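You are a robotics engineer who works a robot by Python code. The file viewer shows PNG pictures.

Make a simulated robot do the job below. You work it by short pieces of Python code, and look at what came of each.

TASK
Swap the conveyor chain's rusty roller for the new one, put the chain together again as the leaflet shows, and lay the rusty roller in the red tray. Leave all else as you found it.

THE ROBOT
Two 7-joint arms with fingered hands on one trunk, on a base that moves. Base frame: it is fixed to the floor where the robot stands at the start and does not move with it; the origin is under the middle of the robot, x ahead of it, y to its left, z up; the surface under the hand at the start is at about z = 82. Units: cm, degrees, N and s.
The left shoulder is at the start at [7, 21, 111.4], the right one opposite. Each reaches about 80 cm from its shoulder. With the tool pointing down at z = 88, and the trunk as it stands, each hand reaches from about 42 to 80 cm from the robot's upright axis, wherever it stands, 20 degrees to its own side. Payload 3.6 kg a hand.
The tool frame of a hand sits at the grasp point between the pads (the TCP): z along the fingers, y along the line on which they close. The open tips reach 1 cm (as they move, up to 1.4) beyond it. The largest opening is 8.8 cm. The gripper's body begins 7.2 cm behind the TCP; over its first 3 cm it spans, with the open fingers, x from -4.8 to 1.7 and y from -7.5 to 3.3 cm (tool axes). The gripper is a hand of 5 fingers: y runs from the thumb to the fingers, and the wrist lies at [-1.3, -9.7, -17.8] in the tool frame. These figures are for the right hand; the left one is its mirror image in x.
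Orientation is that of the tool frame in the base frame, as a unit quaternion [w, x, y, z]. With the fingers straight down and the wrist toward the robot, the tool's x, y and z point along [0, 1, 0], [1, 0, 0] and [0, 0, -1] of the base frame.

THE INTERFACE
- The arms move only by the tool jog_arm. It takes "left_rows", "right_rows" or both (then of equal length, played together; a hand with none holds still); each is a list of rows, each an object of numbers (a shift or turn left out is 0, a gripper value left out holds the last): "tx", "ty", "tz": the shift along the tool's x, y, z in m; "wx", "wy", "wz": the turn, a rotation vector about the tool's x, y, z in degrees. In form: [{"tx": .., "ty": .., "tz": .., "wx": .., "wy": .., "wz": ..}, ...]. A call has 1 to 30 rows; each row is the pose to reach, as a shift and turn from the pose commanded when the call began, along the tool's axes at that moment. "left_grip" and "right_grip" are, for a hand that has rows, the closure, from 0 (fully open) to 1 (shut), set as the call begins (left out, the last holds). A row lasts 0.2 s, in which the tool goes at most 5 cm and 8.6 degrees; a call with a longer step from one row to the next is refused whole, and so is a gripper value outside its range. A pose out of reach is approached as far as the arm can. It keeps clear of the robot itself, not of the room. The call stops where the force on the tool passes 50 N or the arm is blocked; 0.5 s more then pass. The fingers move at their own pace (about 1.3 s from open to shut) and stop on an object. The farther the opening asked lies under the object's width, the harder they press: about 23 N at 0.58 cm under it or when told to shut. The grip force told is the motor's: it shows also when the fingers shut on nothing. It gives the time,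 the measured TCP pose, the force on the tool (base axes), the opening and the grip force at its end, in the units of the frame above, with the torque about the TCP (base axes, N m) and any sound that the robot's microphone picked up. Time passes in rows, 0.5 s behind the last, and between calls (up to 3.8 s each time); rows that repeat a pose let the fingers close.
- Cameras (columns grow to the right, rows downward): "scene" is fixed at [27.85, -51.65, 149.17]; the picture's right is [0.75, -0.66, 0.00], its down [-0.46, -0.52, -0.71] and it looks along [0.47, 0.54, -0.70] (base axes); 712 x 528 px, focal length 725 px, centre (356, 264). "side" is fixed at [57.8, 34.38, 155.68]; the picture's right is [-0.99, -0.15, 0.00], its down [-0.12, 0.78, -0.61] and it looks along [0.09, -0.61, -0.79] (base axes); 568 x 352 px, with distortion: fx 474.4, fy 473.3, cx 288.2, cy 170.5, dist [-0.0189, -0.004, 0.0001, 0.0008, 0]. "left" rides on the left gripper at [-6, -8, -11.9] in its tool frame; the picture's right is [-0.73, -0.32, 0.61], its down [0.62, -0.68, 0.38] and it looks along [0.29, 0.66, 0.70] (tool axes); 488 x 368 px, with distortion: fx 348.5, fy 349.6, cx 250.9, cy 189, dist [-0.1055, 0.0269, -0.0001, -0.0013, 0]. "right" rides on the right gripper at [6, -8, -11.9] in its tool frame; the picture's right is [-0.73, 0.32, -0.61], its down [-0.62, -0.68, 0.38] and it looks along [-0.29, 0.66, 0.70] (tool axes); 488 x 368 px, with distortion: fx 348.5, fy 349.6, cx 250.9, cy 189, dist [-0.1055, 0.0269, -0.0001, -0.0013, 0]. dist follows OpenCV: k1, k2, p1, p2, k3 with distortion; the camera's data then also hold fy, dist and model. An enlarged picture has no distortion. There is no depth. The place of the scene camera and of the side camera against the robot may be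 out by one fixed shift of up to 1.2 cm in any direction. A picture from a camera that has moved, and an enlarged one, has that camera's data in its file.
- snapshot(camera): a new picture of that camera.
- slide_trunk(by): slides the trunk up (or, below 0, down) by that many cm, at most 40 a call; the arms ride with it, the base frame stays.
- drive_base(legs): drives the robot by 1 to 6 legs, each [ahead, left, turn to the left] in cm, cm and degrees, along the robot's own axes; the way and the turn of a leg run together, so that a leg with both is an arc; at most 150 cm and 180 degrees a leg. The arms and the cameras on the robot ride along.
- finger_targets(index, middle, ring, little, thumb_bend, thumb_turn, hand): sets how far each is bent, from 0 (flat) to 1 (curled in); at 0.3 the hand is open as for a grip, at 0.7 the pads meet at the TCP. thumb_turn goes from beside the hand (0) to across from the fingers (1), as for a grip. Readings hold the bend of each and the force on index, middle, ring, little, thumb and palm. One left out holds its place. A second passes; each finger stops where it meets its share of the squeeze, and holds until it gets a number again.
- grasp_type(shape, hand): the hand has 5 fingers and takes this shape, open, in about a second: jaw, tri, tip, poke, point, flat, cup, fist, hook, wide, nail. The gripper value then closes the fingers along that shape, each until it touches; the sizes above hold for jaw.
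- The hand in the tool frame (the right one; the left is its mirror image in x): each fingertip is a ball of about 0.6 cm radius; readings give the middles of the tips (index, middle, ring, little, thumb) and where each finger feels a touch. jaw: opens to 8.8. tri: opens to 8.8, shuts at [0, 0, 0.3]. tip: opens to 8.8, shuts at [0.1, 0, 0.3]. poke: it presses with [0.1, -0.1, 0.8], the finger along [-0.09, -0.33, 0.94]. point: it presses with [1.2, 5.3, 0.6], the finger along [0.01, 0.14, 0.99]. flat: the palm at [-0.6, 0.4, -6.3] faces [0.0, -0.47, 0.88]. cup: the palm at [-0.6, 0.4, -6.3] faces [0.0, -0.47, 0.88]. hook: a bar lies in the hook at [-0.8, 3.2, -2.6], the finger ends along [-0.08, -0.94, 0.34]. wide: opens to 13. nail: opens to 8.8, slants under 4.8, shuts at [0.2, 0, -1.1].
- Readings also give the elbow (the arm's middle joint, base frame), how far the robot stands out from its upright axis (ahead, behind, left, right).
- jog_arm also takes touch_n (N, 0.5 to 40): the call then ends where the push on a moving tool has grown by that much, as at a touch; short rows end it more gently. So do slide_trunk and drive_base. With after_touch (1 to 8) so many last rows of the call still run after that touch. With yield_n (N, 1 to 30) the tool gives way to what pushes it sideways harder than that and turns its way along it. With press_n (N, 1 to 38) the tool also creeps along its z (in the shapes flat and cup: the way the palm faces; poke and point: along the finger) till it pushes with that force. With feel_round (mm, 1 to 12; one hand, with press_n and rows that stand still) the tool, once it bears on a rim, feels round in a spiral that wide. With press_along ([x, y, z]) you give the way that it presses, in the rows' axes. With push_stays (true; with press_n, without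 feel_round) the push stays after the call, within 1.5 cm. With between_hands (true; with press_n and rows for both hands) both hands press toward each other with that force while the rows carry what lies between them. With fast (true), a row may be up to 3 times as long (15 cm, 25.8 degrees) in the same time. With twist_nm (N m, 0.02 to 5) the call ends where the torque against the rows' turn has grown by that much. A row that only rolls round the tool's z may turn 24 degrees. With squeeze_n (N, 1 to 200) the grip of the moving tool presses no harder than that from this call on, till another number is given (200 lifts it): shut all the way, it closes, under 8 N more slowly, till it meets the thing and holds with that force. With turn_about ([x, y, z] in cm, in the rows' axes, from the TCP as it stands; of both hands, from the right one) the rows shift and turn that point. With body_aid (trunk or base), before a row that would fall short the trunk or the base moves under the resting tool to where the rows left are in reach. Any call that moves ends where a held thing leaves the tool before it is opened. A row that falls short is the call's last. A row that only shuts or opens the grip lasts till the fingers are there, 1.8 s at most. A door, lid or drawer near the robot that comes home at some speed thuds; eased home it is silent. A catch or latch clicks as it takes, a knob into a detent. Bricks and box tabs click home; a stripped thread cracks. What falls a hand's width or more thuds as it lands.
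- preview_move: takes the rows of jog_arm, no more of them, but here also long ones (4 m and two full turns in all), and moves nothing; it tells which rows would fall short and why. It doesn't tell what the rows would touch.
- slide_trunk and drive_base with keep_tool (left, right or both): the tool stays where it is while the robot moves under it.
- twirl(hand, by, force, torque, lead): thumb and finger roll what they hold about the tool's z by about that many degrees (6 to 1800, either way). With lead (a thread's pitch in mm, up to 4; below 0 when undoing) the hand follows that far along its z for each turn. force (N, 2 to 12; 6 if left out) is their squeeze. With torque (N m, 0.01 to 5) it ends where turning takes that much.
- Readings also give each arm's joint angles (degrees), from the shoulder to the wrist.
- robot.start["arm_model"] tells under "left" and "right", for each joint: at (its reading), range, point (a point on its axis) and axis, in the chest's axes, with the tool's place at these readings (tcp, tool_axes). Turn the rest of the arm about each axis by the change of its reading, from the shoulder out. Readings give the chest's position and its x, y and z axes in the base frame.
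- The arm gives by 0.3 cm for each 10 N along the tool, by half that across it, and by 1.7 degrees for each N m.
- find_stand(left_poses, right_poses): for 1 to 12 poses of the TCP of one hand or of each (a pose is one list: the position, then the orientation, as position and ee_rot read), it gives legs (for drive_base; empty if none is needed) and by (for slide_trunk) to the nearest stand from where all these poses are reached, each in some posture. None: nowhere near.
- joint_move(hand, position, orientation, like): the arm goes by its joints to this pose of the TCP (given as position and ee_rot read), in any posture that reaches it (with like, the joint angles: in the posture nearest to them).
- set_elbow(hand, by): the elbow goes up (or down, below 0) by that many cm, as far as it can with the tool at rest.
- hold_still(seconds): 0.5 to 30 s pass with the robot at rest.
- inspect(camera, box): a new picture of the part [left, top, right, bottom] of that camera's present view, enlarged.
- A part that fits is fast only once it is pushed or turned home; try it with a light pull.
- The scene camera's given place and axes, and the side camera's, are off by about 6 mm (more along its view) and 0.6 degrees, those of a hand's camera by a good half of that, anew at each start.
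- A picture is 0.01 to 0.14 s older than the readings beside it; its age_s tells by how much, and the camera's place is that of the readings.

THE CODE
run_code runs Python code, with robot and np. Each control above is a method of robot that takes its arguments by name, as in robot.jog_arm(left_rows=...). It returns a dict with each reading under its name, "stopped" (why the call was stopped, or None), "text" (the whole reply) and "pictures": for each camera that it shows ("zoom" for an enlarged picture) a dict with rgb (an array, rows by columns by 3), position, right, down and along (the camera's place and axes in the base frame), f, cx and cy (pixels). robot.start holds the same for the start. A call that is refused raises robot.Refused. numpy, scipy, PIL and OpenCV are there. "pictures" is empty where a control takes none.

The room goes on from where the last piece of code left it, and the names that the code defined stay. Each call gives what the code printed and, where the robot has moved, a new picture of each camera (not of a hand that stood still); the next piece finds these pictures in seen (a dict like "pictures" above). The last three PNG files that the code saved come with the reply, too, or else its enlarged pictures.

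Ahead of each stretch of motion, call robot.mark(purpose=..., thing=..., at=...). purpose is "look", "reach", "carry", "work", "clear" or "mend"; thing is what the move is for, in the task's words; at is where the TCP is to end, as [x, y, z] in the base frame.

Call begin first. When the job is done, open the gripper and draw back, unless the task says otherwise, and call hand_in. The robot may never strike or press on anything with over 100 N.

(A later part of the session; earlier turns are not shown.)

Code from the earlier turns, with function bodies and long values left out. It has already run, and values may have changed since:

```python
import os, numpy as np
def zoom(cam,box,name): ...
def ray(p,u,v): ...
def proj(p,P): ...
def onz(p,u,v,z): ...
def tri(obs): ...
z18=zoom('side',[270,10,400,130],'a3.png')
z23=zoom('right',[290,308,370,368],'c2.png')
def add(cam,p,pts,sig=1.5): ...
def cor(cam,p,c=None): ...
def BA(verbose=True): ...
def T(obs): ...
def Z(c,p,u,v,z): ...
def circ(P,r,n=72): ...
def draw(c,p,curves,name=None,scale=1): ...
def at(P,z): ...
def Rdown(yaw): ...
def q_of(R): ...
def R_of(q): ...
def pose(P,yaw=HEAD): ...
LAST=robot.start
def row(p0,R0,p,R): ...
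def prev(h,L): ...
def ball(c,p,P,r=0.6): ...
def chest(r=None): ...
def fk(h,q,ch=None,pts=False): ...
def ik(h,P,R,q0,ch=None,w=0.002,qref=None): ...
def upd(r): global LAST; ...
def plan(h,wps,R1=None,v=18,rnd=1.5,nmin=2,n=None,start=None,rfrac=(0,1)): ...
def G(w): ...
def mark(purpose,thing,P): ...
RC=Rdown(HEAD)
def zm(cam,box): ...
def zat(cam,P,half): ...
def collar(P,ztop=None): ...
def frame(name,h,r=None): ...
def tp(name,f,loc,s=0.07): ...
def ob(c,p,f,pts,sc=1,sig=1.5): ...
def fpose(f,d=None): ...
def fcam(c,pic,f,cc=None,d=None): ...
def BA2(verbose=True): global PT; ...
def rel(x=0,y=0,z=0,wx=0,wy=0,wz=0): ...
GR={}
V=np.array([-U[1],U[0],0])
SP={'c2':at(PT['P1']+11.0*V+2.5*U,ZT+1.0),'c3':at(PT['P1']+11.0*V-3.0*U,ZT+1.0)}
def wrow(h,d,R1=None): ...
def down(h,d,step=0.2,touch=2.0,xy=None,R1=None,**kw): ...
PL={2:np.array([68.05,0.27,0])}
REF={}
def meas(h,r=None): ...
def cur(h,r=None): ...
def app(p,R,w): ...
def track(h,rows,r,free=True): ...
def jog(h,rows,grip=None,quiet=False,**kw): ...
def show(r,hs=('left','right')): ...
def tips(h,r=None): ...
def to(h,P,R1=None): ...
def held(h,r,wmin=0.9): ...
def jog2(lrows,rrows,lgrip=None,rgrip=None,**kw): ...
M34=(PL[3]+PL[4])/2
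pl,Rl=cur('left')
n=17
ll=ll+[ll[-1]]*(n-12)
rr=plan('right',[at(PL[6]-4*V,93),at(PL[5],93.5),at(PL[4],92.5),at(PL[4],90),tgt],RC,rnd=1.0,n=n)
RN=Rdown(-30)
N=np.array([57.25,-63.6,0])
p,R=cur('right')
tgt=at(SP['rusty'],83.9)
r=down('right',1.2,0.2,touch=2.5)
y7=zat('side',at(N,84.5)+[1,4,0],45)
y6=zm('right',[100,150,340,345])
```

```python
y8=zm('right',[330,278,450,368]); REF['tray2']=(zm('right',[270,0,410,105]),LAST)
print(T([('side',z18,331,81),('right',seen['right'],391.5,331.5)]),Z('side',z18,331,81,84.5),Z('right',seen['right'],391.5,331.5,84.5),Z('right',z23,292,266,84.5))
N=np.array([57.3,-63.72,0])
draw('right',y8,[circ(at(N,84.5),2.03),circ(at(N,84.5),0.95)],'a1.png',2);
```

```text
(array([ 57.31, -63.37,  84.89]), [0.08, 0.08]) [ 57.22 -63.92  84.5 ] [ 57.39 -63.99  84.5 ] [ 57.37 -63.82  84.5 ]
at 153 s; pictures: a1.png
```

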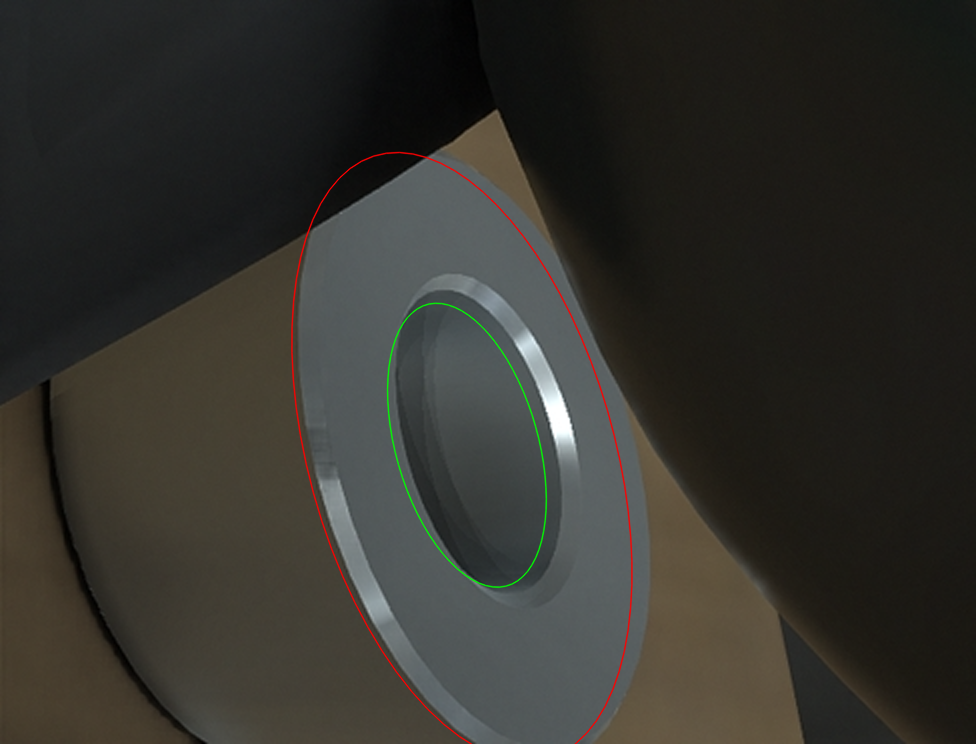

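```python
N=np.array([57.38,-63.9,0]); UN=RN[:,1]
p,R=cur('right')
mark('clear','rusty roller',p+[0,0,3])
r=jog('right',[rel(),rel(z=-0.05)],grip=G(5.9),squeeze_n=200,quiet=True)
tgt=at(N+0.1*UN,83.9)
mark('reach','new roller',tgt)
r=jog('right',plan('right',[p+[0,0,4.2],tgt+[0,0,4.2],tgt],RN,v=14,rnd=0.9))
y7=zat('side',cur('right')[0],45); y6=zm('right',[100,150,340,345])
draw('side',y7,[],'a1.png',2); draw('right',y6,[],'a2.png',2);
```

```text
t 157.0 stopped None
right p [ 57.48 -63.96  83.96] yaw -29.84 zax [-0.26 -0.02] | cmd [ 57.47 -63.95  83.91] yaw -29.98 | F [-0.5, 0.9, 0.4] M [0.03, 0.01, 0.02] w 5.92 gf 0.0
   tips [[0.69, 3.47, 0.46], [-0.72, 3.66, 0.29], [0.03, -3.58, 0.35]] ff [0.0, 0.0, 0.1, 0.0, 0.0, 0.0] q [90.1, 64.2, -112.9, 45.9, 97.0, -37.6, 14.7]
   > left_touch: [[-0.56, 1.7, 0.3], [0.75, 1.66, 0.31], -, -, [0.0, -1.93, 0.18]]
at 157 s; pictures: scene, right, side, a1.png, a2.png
```

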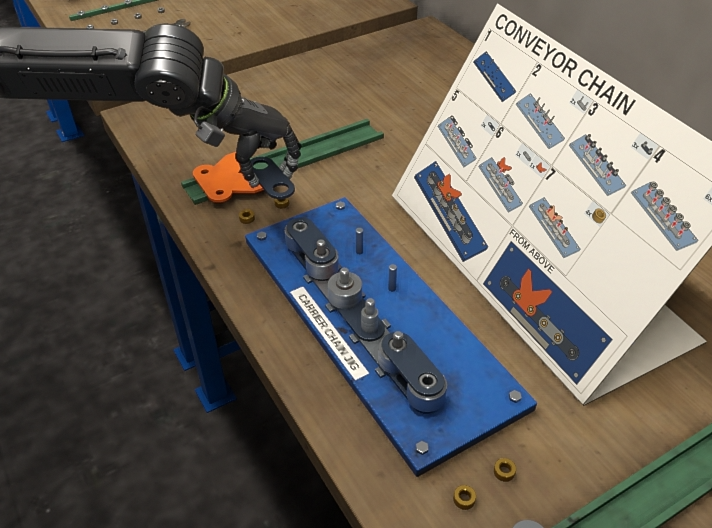

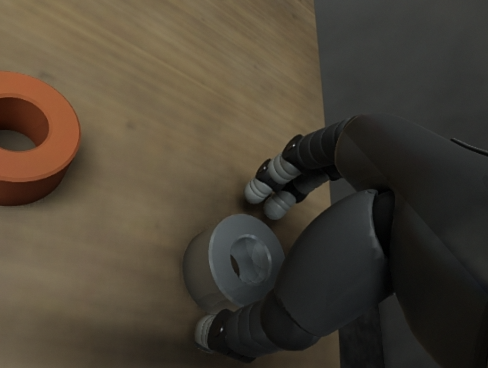

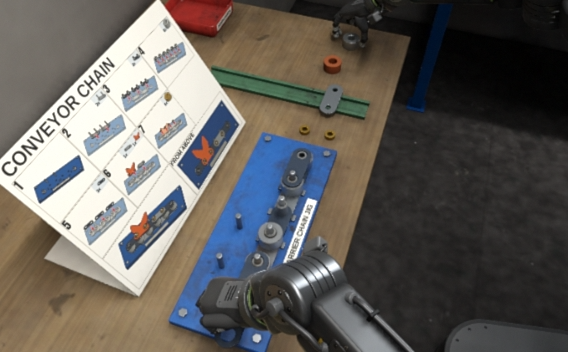

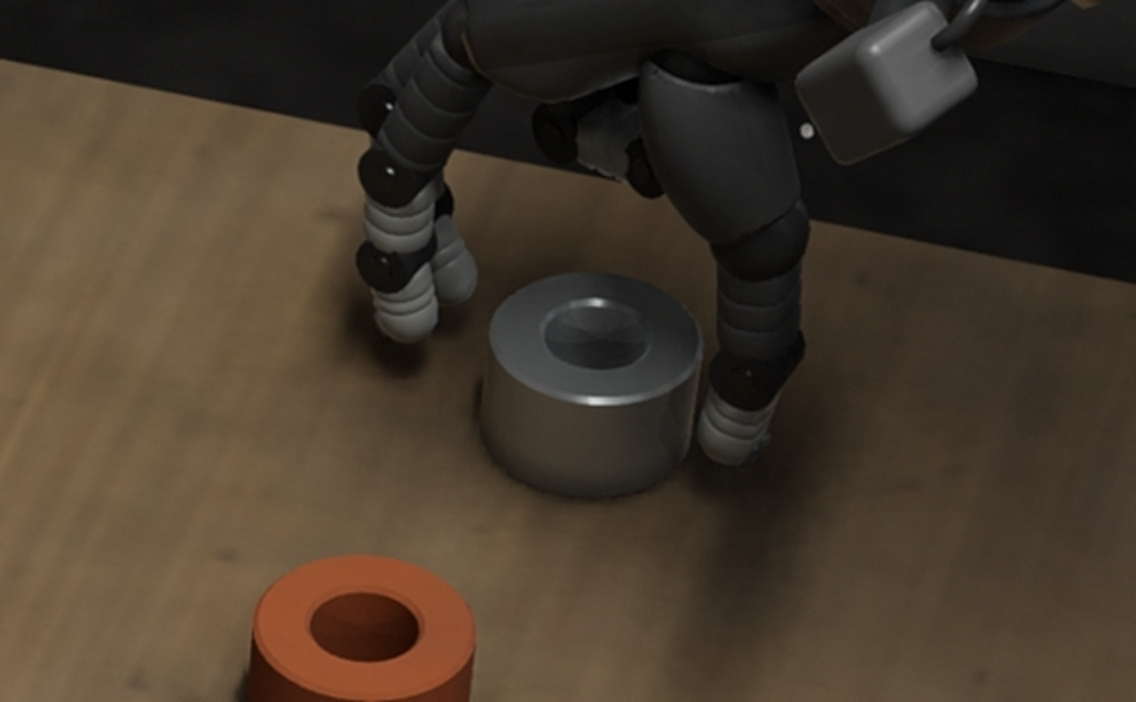

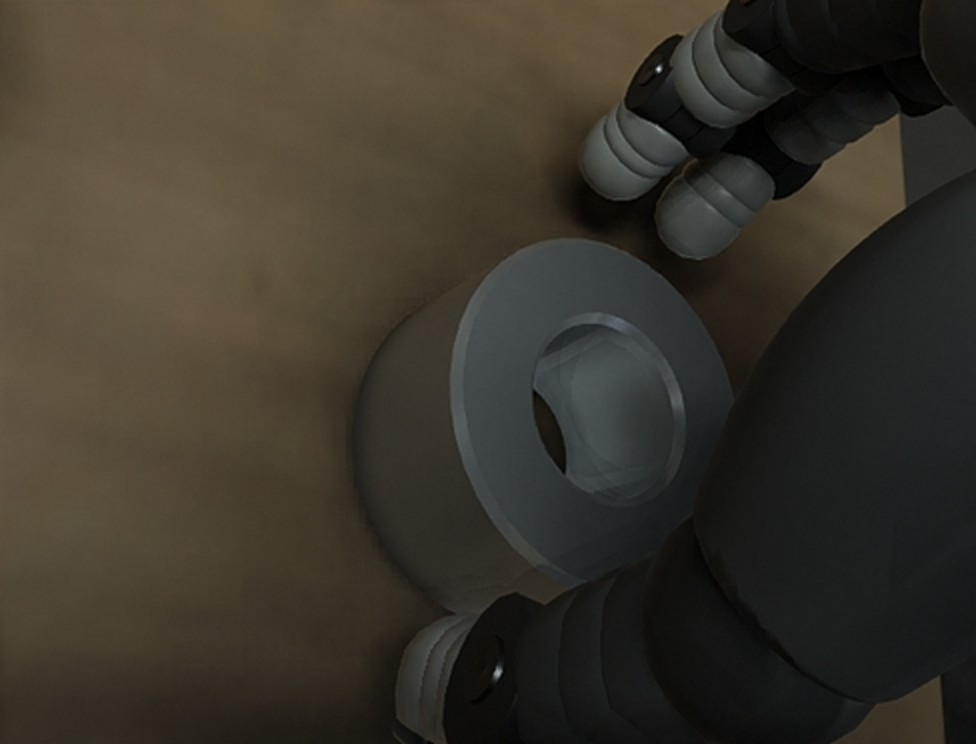

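```python
r=jog('right',[rel(y=-0.2)]*3,grip=1.0,squeeze_n=13)
GR['n_pick']=cur('right'); y6=zm('right',[100,150,340,345]); draw('right',y6,[],'a1.png',2)
if held('right',r,3.0):
    p,R=cur('right'); pu,Ru=GR['r_up']
    mark('carry','new roller',GR['r_pick'][0])
    r=jog('right',plan('right',[p+[0,0,6.0],at(SP['rusty']+[0,5,0],91.5),at(PL[6]-2*V,93.3),at(pu,93.5),at(pu,91.6)],RC,v=22,rnd=1.2,rfrac=(0.08,0.85)))
y6=zm('right',[100,150,340,345]); y7=zat('side',at(PL[4],89),45); y8=zat('scene',at(PL[4],89),45)
draw('right',y6,[],'a1.png',2); draw('side',y7,[],'a2.png',2); draw('scene',y8,[],'a3.png',1.5);
```

```text
t 158.1 stopped None
right p [ 57.19 -63.87  83.99] yaw -29.84 zax [-0.26 -0.02] | cmd [ 57.28 -63.85  83.92] yaw -29.96 | F [1.0, -0.7, 0.7] M [0.0, 0.01, 0.0] w 3.71 gf 3.4
   tips [[0.73, 2.31, 0.45], [-0.73, 2.3, 0.34], [-0.04, -2.74, 0.32]] ff [0.7, 1.6, 0.0, 0.0, 1.3, 0.0] q [90.3, 64.6, -113.0, 46.6, 96.5, -37.6, 15.3]
   > left_mean force: [-0.2, -0.05, -1.14]
   > left_touch: [[-0.66, 1.61, 0.31], [0.78, 1.68, 0.34], -, -, [0.04, -1.9, 0.27]]
   > right_mean force: [0.03, 0.05, 0.09]
   > right_touch: [[0.58, 1.73, 0.35], [-0.7, 1.77, 0.41], -, -, [-0.06, -2.25, 0.34]]
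at 158 s; pictures: scene, right, side, a1.png, a2.png, a3.png
```

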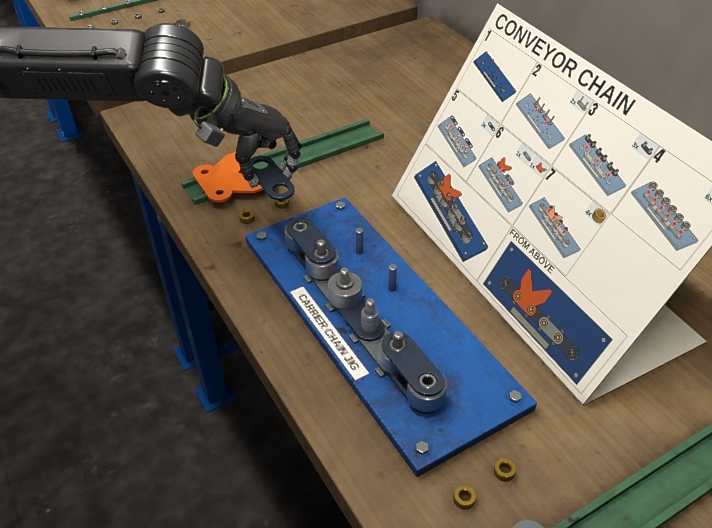

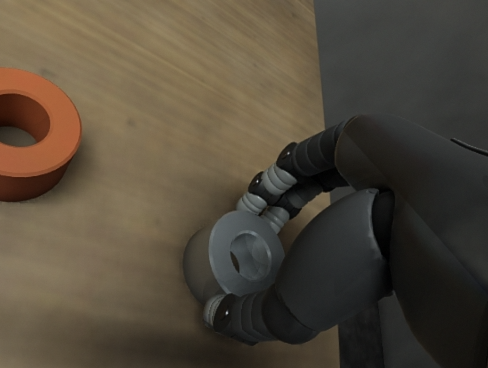

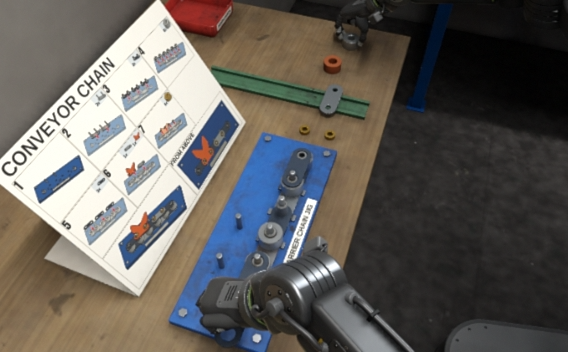

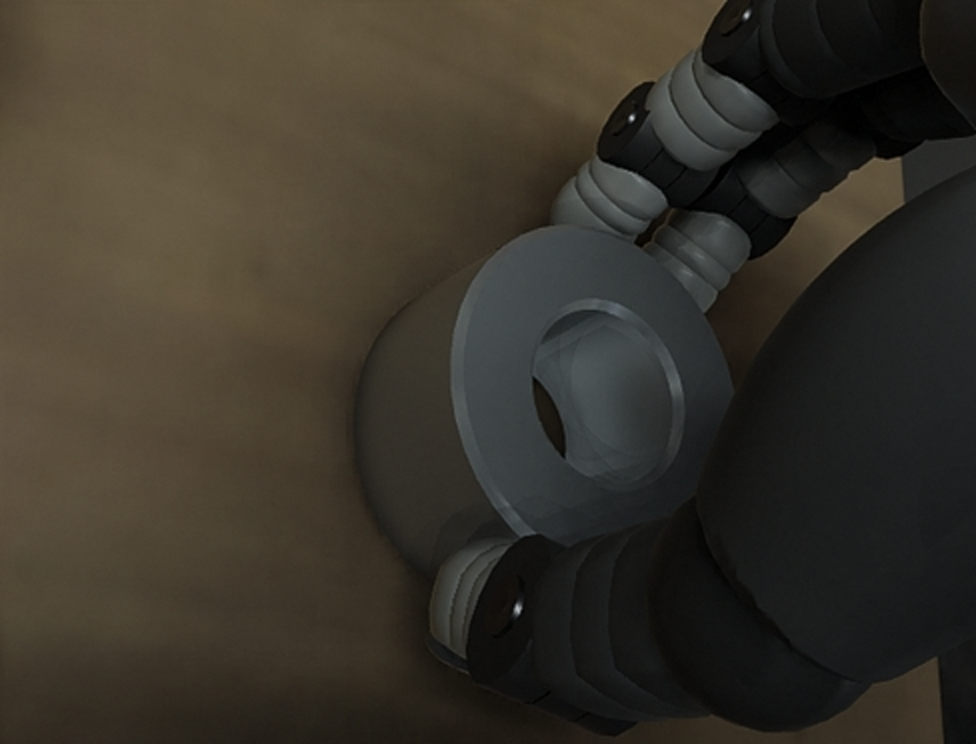

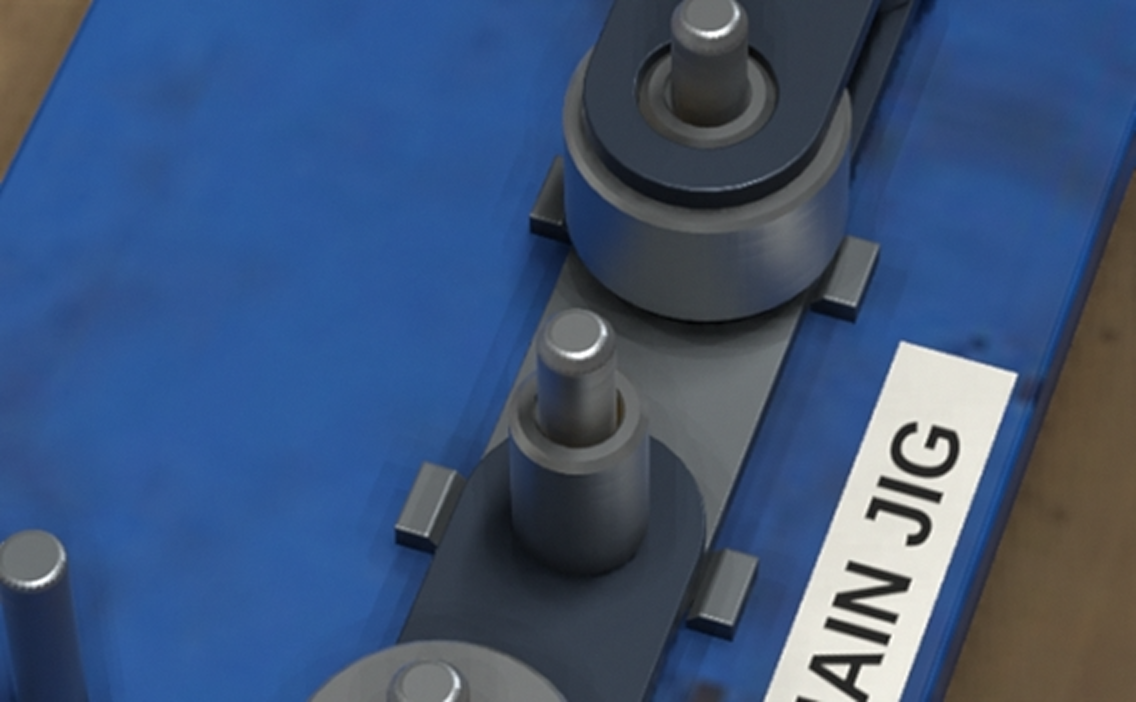

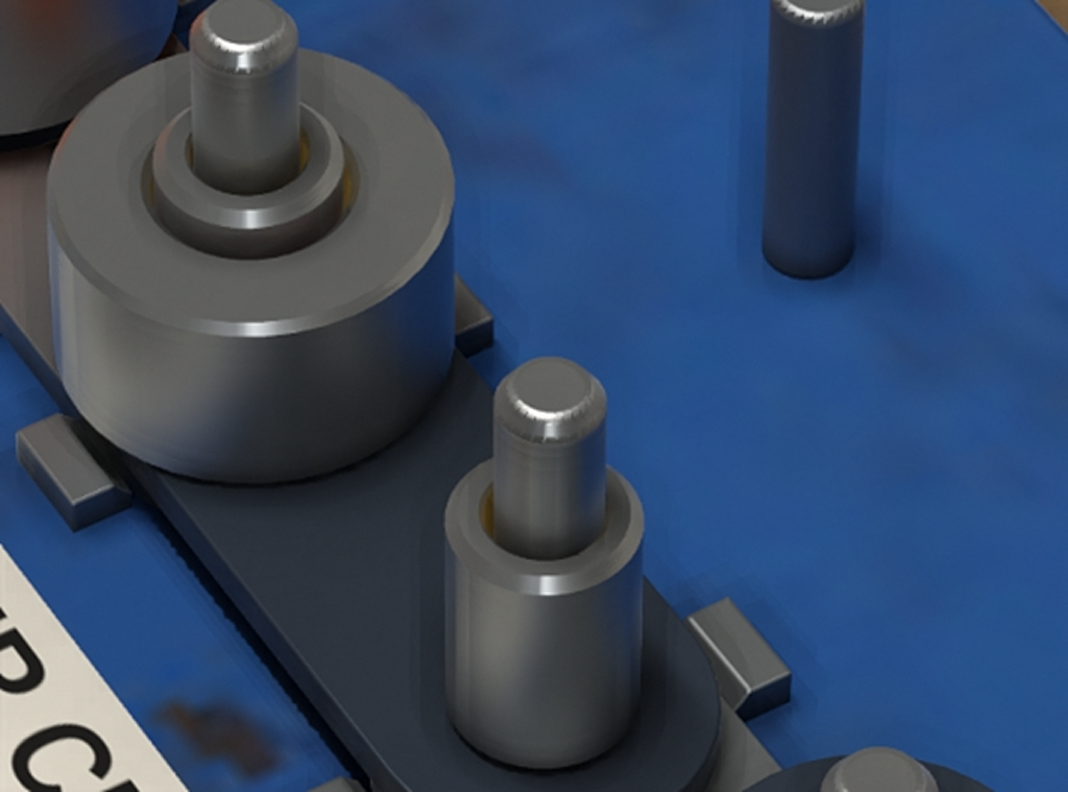

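```python
p,R=cur('right'); pu,Ru=GR['r_up']
mark('carry','new roller',GR['r_pick'][0])
r=jog('right',[rel()]+plan('right',[p+[0,0,6.0],at(SP['rusty']+[0,5,0],91.5),at(PL[6]-2*V,93.3),at(pu,93.5),at(pu,91.6)],RC,v=22,rnd=1.2,rfrac=(0.08,0.85)))
y6=zm('right',[100,150,340,345]); y7=zat('side',at(PL[4],89),45); y8=zat('scene',at(PL[4],89),45)
draw('right',y6,[],'a1.png',2); draw('side',y7,[],'a2.png',2); draw('scene',y8,[],'a3.png',1.5);
```

```text
t 163.7 stopped None
right p [ 66.06 -10.96  91.55] yaw -10.14 zax [-0.09 -0.07] | cmd [ 66.03 -11.08  91.59] yaw -10.05 | F [0.7, -0.3, -1.3] M [0.03, -0.01, 0.0] w 3.38 gf 13.2
   tips [[0.74, 2.16, 0.31], [-0.81, 2.24, 0.34], [-0.02, -2.44, 0.2]] ff [5.3, 6.7, 0.0, 0.0, 11.2, 0.0] q [101.6, 24.0, -110.5, 78.5, 67.1, -62.4, 74.3]
   > left_touch: [[-0.73, 1.67, 0.42], [0.76, 1.7, 0.24], -, -, [-0.06, -1.87, 0.3]]
   > right_touch: [[0.62, 1.83, 0.32], [-0.62, 1.9, 0.25], -, -, [-0.1, -2.07, 0.17]]
at 164 s; pictures: scene, right, side, a1.png, a2.png, a3.png
```

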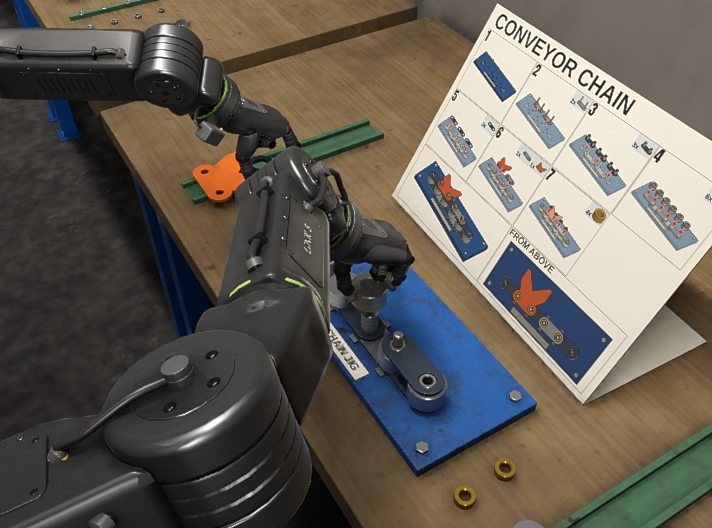

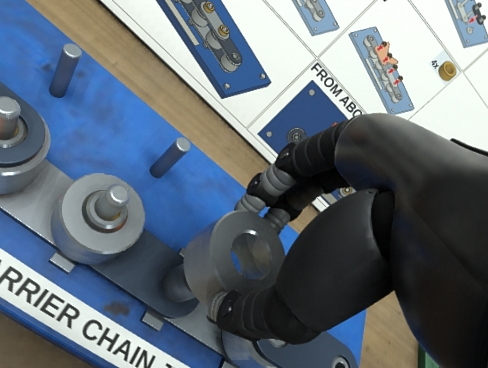

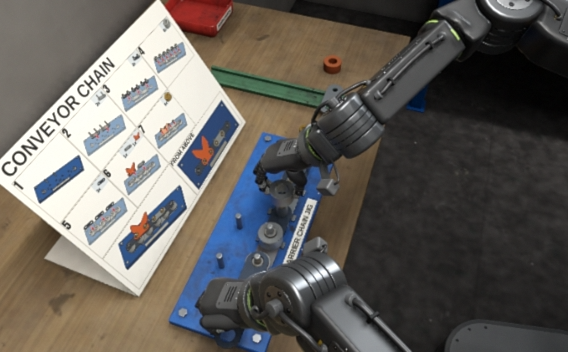

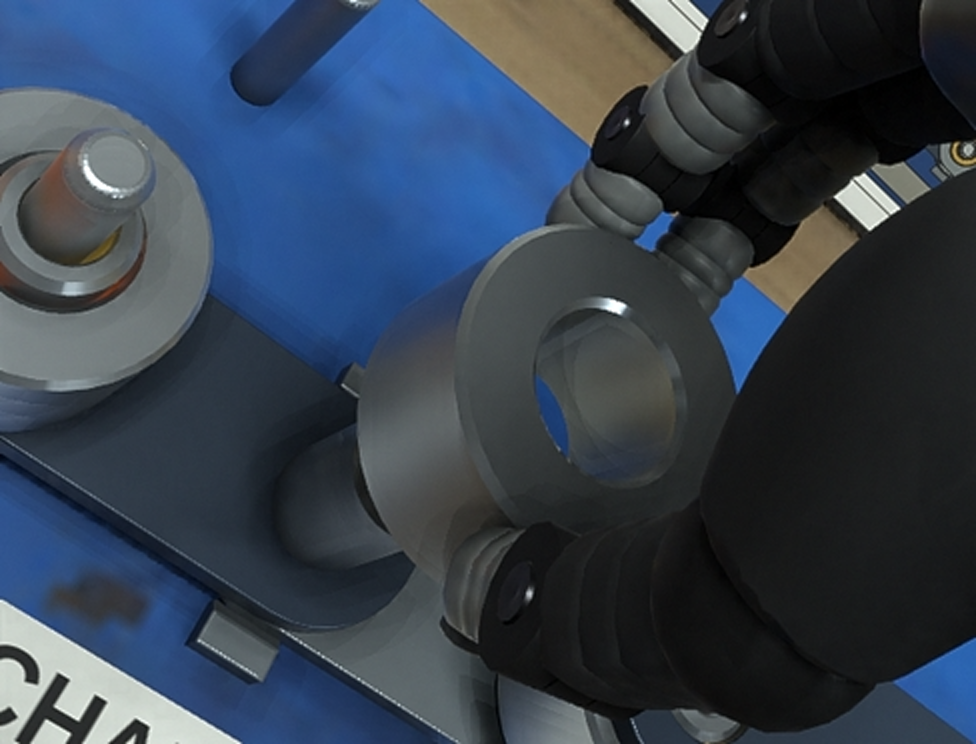

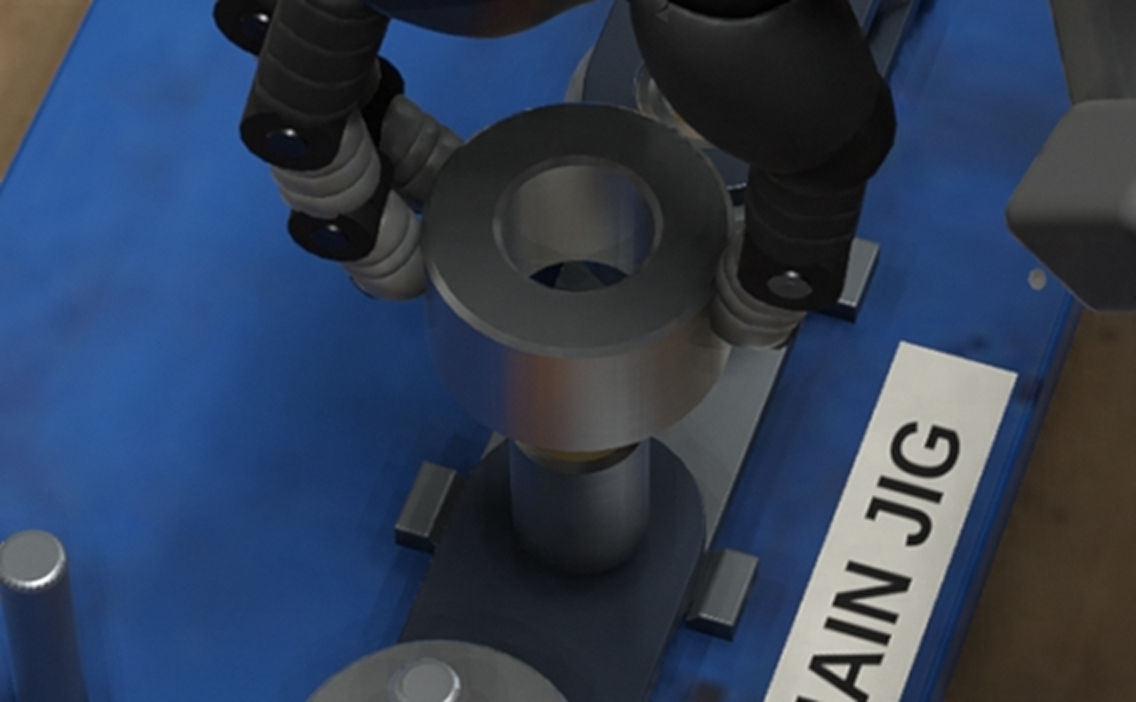

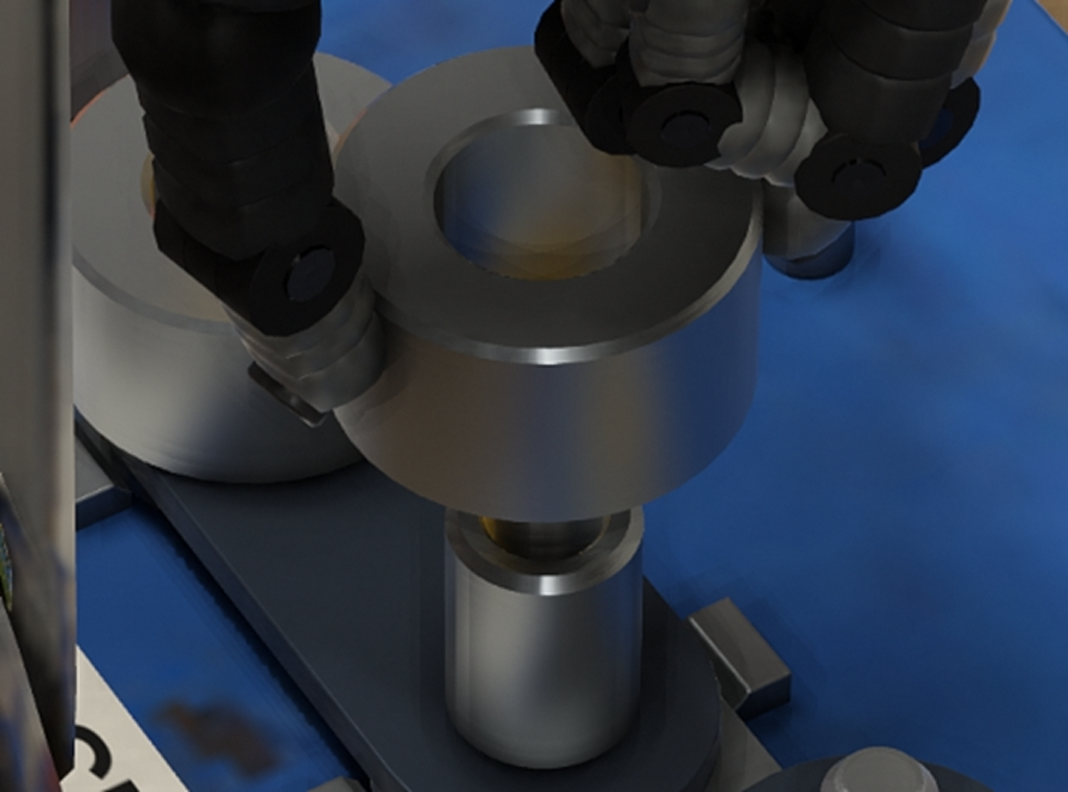

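```python
a,_=T([('side',y7,577/2,225/2),('scene',y8,544/1.5,197/1.5)]); b,_2=T([('side',y7,579/2,416/2),('scene',y8,544/1.5,519/1.5)])
print(a,_,b,_2,a-b)
d=(b-a)[:2]
if np.linalg.norm(d)<0.3:
    p,R=cur('right'); q=p+np.r_[d,0]
    zs=[91.2,90.7,90.2,89.7,89.35,89.05,88.7,88.25,87.75,87.25,86.85,86.55,86.3,86.15]
    r=jog('right',[to('right',at(q,z)) for z in zs],touch_n=3.5)
y6=zm('right',[100,150,340,345]); y7=zat('side',at(PL[4],87),45); y8=zat('scene',at(PL[4],87),45)
draw('right',y6,[],'a1.png',2); draw('side',y7,[],'a2.png',2); draw('scene',y8,[],'a3.png',1.5);
```

```text
[ 65.94 -11.18  92.01] [0.0, 0.0] [ 65.96 -11.18  87.46] [0.01, 0.01] [-0.03 -0.    4.55]
t 167.0 stopped stopped in row 14 (right hand): the force on the tool changed by as much as was asked; the commanded pose now lies on the row's line, as far along as the tool got
right p [ 66.08 -11.14  86.51] yaw -10.14 zax [-0.16  0.01] | cmd [ 66.05 -11.08  86.51] yaw -10.05 | F [0.4, -0.1, -1.5] M [-0.01, 0.02, 0.05] w 3.36 gf 13.0
   tips [[0.74, 2.16, 0.31], [-0.72, 2.38, 0.3], [-0.06, -2.55, 0.28]] ff [6.3, 6.3, 0.0, 0.0, 11.6, 0.1] q [96.7, 23.1, -112.5, 77.3, 62.5, -58.7, 77.9]
   > left_touch: [[-0.76, 1.73, 0.33], [0.8, 1.64, 0.3], -, -, [0.0, -1.84, 0.35]]
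   > right_touch: [[0.48, 1.95, 0.33], [-0.72, 1.85, 0.34], -, -, [-0.04, -2.18, 0.2]]
at 167 s; pictures: scene, right, side, a1.png, a2.png, a3.png
```

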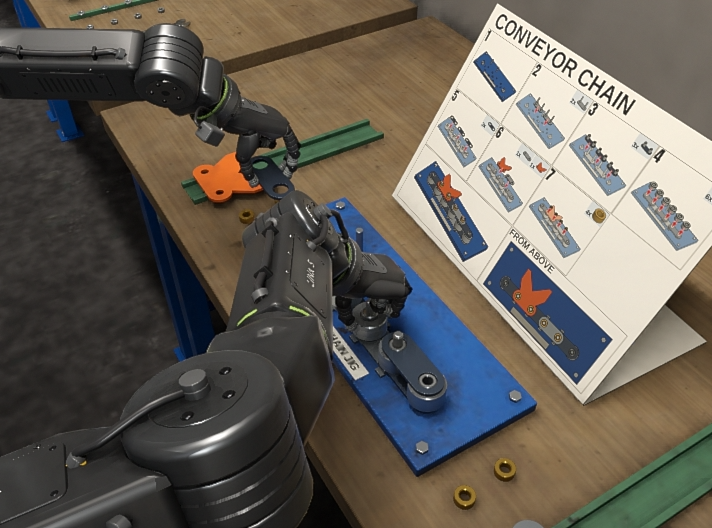

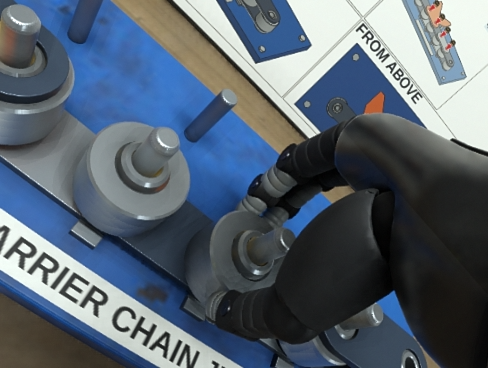

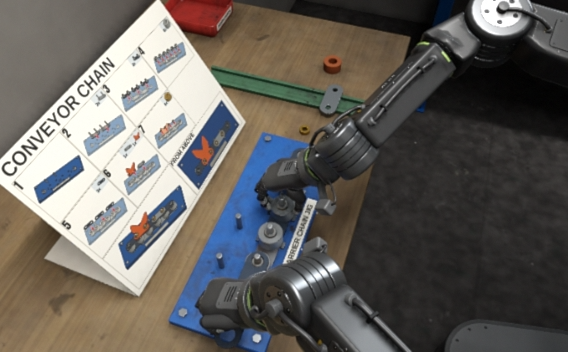

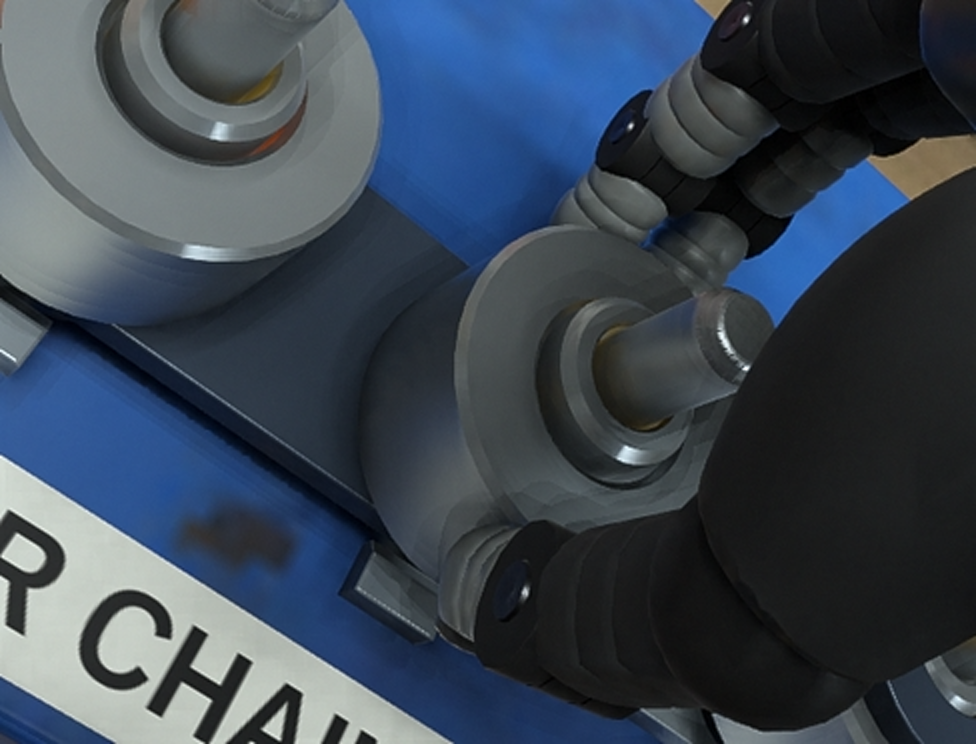

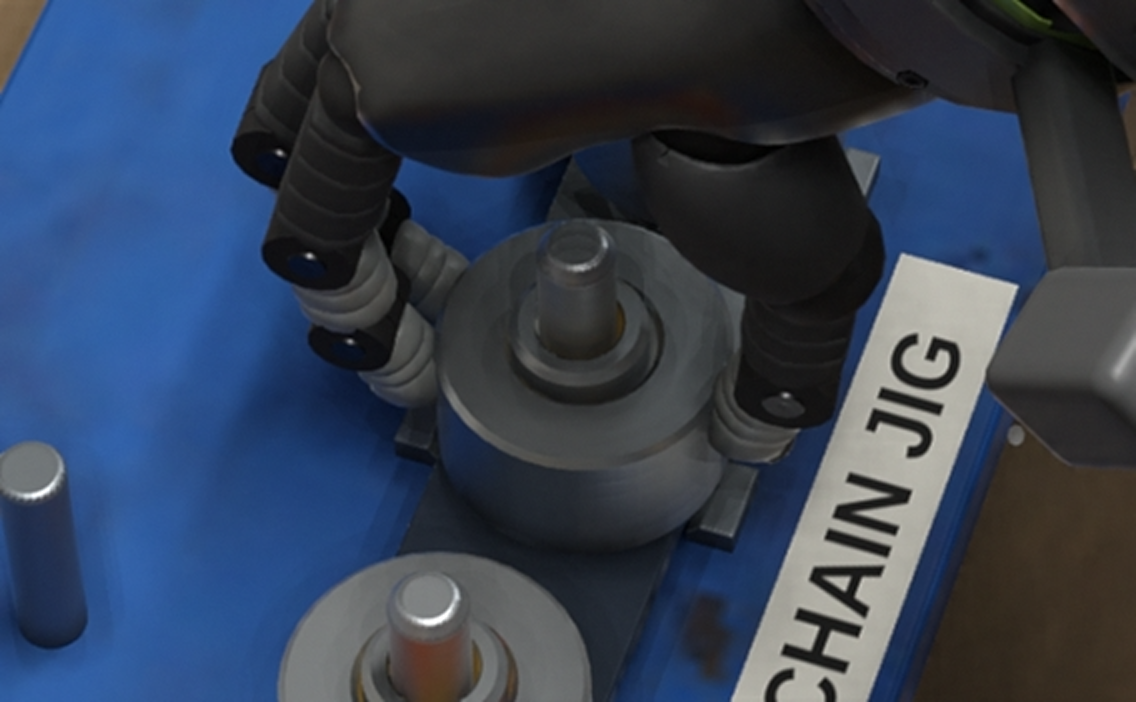

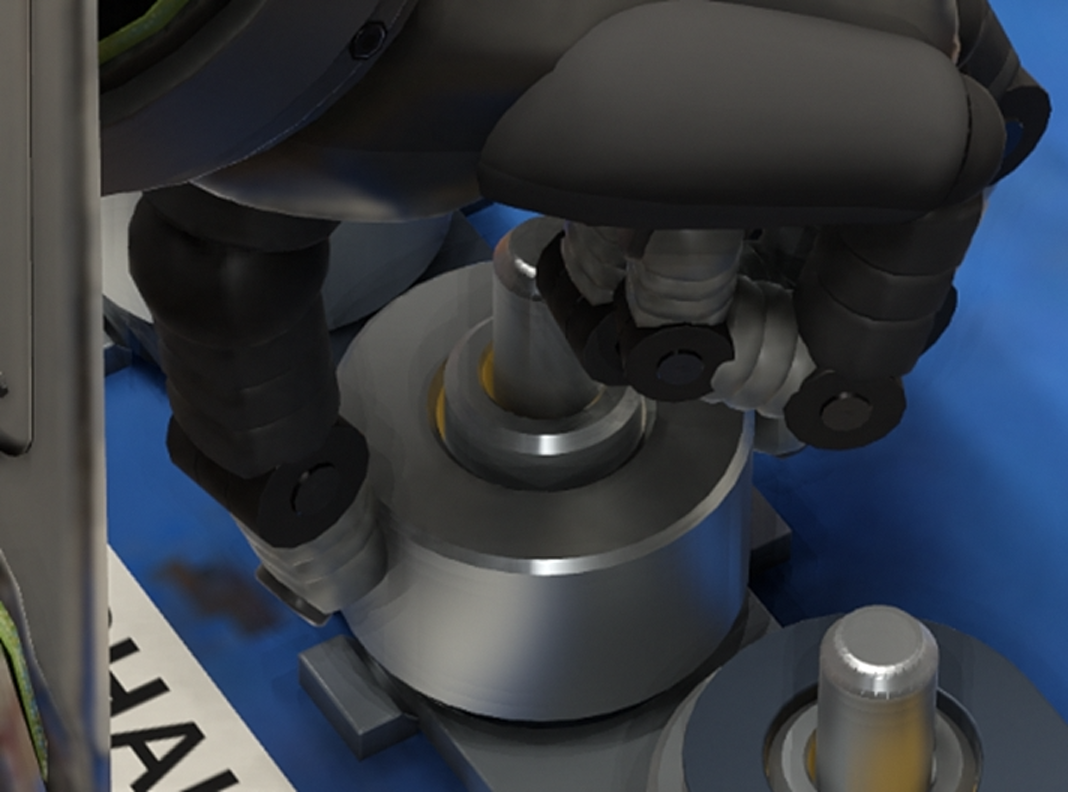

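```python
p,R=cur('right'); pl,Rl=cur('left')
mark('clear','new roller',p+[0,0,6])
r=jog('right',[rel(),rel(z=-0.05)],grip=G(5.4),squeeze_n=200,quiet=True)
pg,Rg=GR['g_set']; pi,Ri=GR['i_pick']
mark('carry','middle inner plate',pi)
n=20
rr=plan('right',[at(p,92.8),at(PL[6]-2*V,92.5),pg+[0,1.5,6],pg+[0,0,3.5],pg+[0,0,1.8]],RC,rnd=1.1,n=n)
ll=[rel()]*7+plan('left',[at(pi+2*V,92.7),at(pi,92.0),at(pi,90.2)],Ri,rnd=0.8,n=n-7)
r=jog2(ll,rr)
y6=zm('left',[170,100,460,368]); y7=zat('scene',at(M34,88.5),60); y8=zm('right',[60,110,340,345])
draw('left',y6,[],'a1.png',2); draw('scene',y7,[],'a2.png',1.5); draw('right',y8,[],'a3.png',2);
```

```text
t 174.3 stopped None
left p [66.48 -7.95 90.02] yaw -10.14 zax [0.18 0.15] | cmd [66.57 -8.14 90.17] yaw -10.07 | F [0.3, 0.8, -0.9] M [-0.03, 0.01, 0.01] w 3.06 gf 10.4
   tips [[-0.66, 2.1, 0.39], [0.66, 2.12, 0.36], [0.02, -2.32, 0.22]] ff [5.2, 4.5, 0.0, 0.0, 9.8, 0.0] q [87.8, -1.8, -92.4, 52.9, 60.5, -61.6, 52.9]
right p [ 60.19 -42.86  85.22] yaw -10.14 zax [-0.07  0.09] | cmd [ 60.06 -42.66  85.28] yaw -10.05 | F [-0.8, -0.3, -0.2] M [-0.01, 0.0, 0.02] w 5.49 gf 0.1
   tips [[0.74, 3.17, 0.41], [-0.69, 3.31, 0.3], [-0.02, -3.34, 0.27]] ff [0.1, 0.0, 0.0, 0.0, 0.0, 0.1] q [97.3, 64.6, -114.6, 83.5, 70.3, -41.4, 41.8]
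   > left_touch: [[-0.65, 1.77, 0.25], [0.7, 1.69, 0.3], -, -, [-0.09, -1.95, 0.27]]
at 174 s; pictures: scene, right, left, side, a1.png, a2.png, a3.png
```

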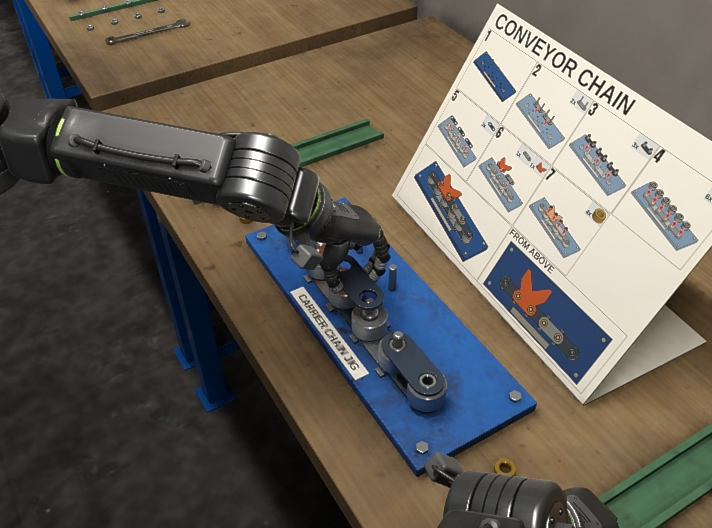

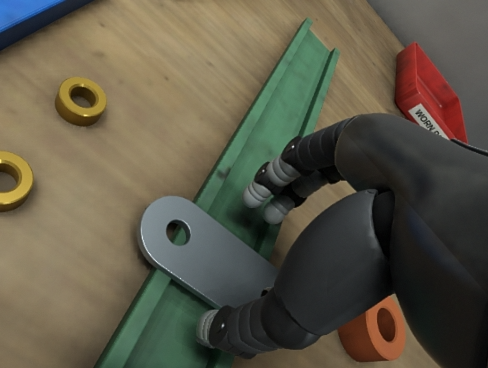

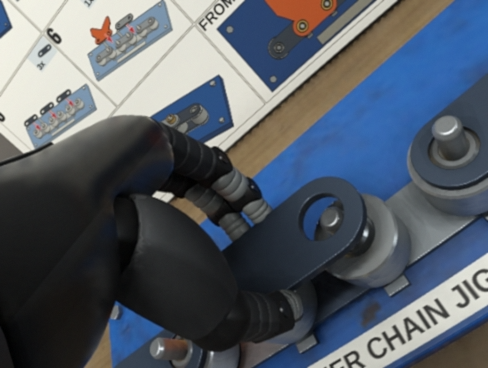

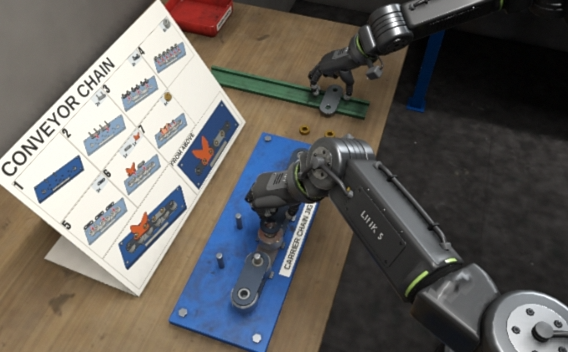

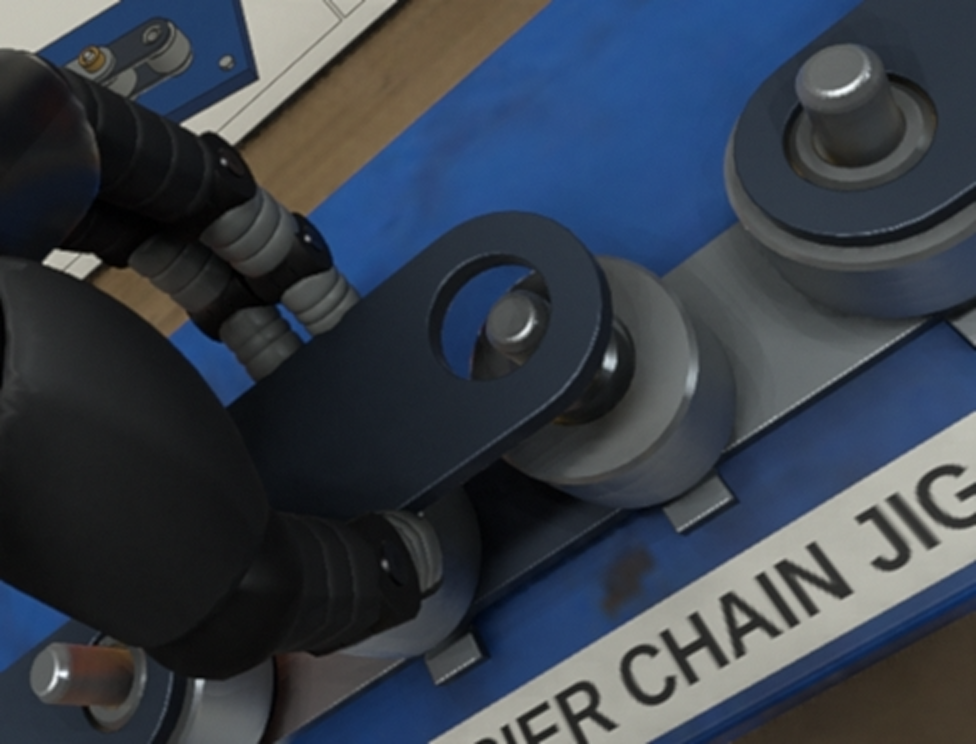

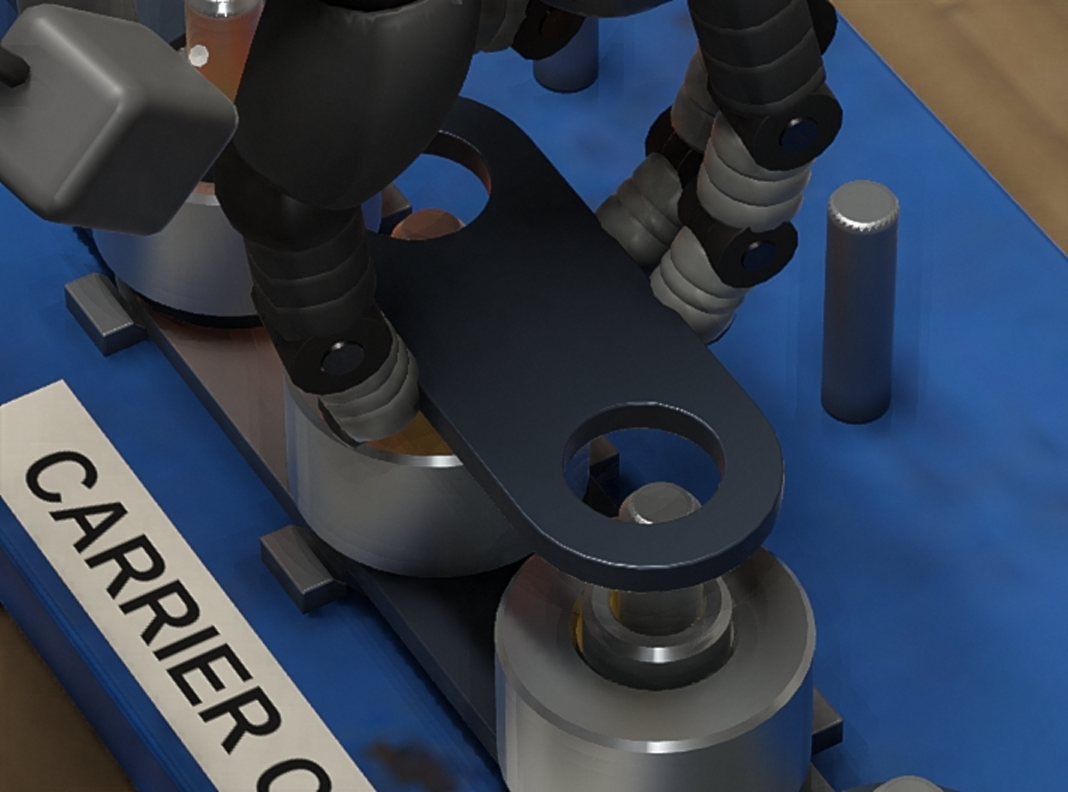

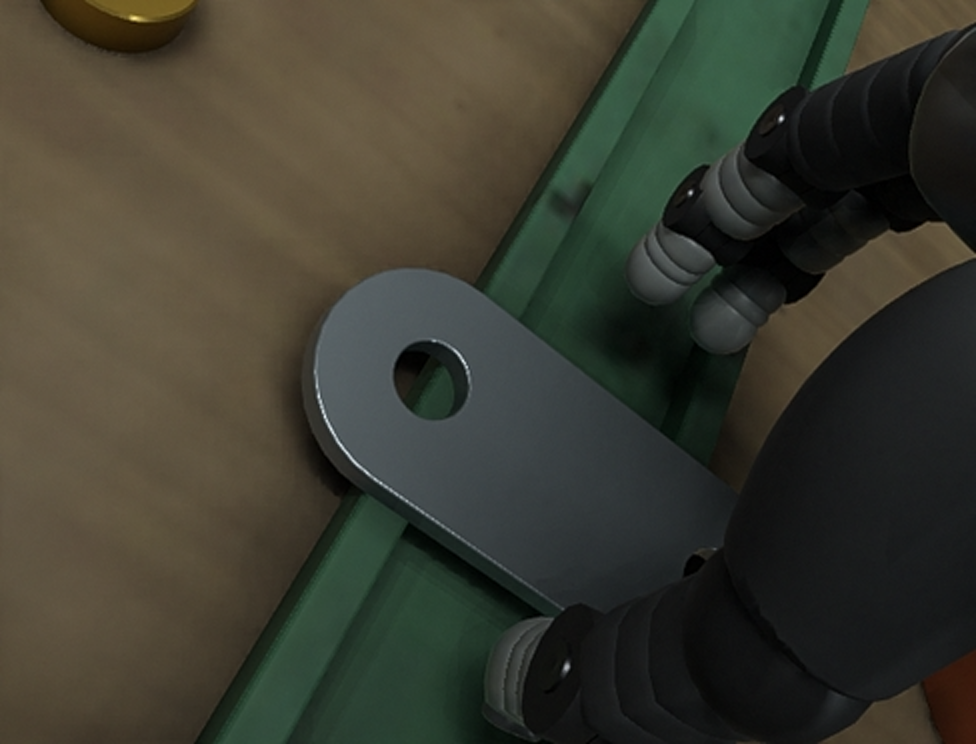

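```python
h4,e=T([('left',y6,490/2,318/2),('scene',y7,644/1.5,459/1.5)]); print('hole4',h4,e)
p4,e=T([('left',y6,513/2,315/2),('scene',y7,660/1.5,504/1.5)]); print('pin4',p4,e)
b4=Z('scene',y7,657/1.5,609/1.5,p4[2]-1.77); print('bush4',b4)
h3=Z('scene',y7,413/1.5,186/1.5,h4[2]+0.1); print('hole3',h3,np.linalg.norm(h3-h4))
yb=REF['i_pick'][2]
b3=Z('scene',yb,437/1.5,327/1.5,b4[2]); print('bush3',b3,np.linalg.norm(b3-b4))
cs=[circ(h4,1.0),circ(h4,1.78),circ(h3,1.0),circ(b4,0.92),circ(b3,0.92),p4]
draw('left',y6,cs,'a1.png',2); draw('scene',y7,cs,'a2.png',1.5); draw('scene',yb,cs[3:],'a3.png',1.5);
```

```text
hole4 [ 65.7  -11.16  90.32] [0.06, 0.06]
pin4 [ 65.83 -11.38  89.64] [0.0, 0.0]
bush4 [ 65.68 -11.51  87.87]
hole3 [66.72 -5.5  90.42] 5.749309694045376
bush3 [66.85 -5.76 87.87] 5.871094388444157
at 174 s; pictures: a1.png, a2.png, a3.png
```

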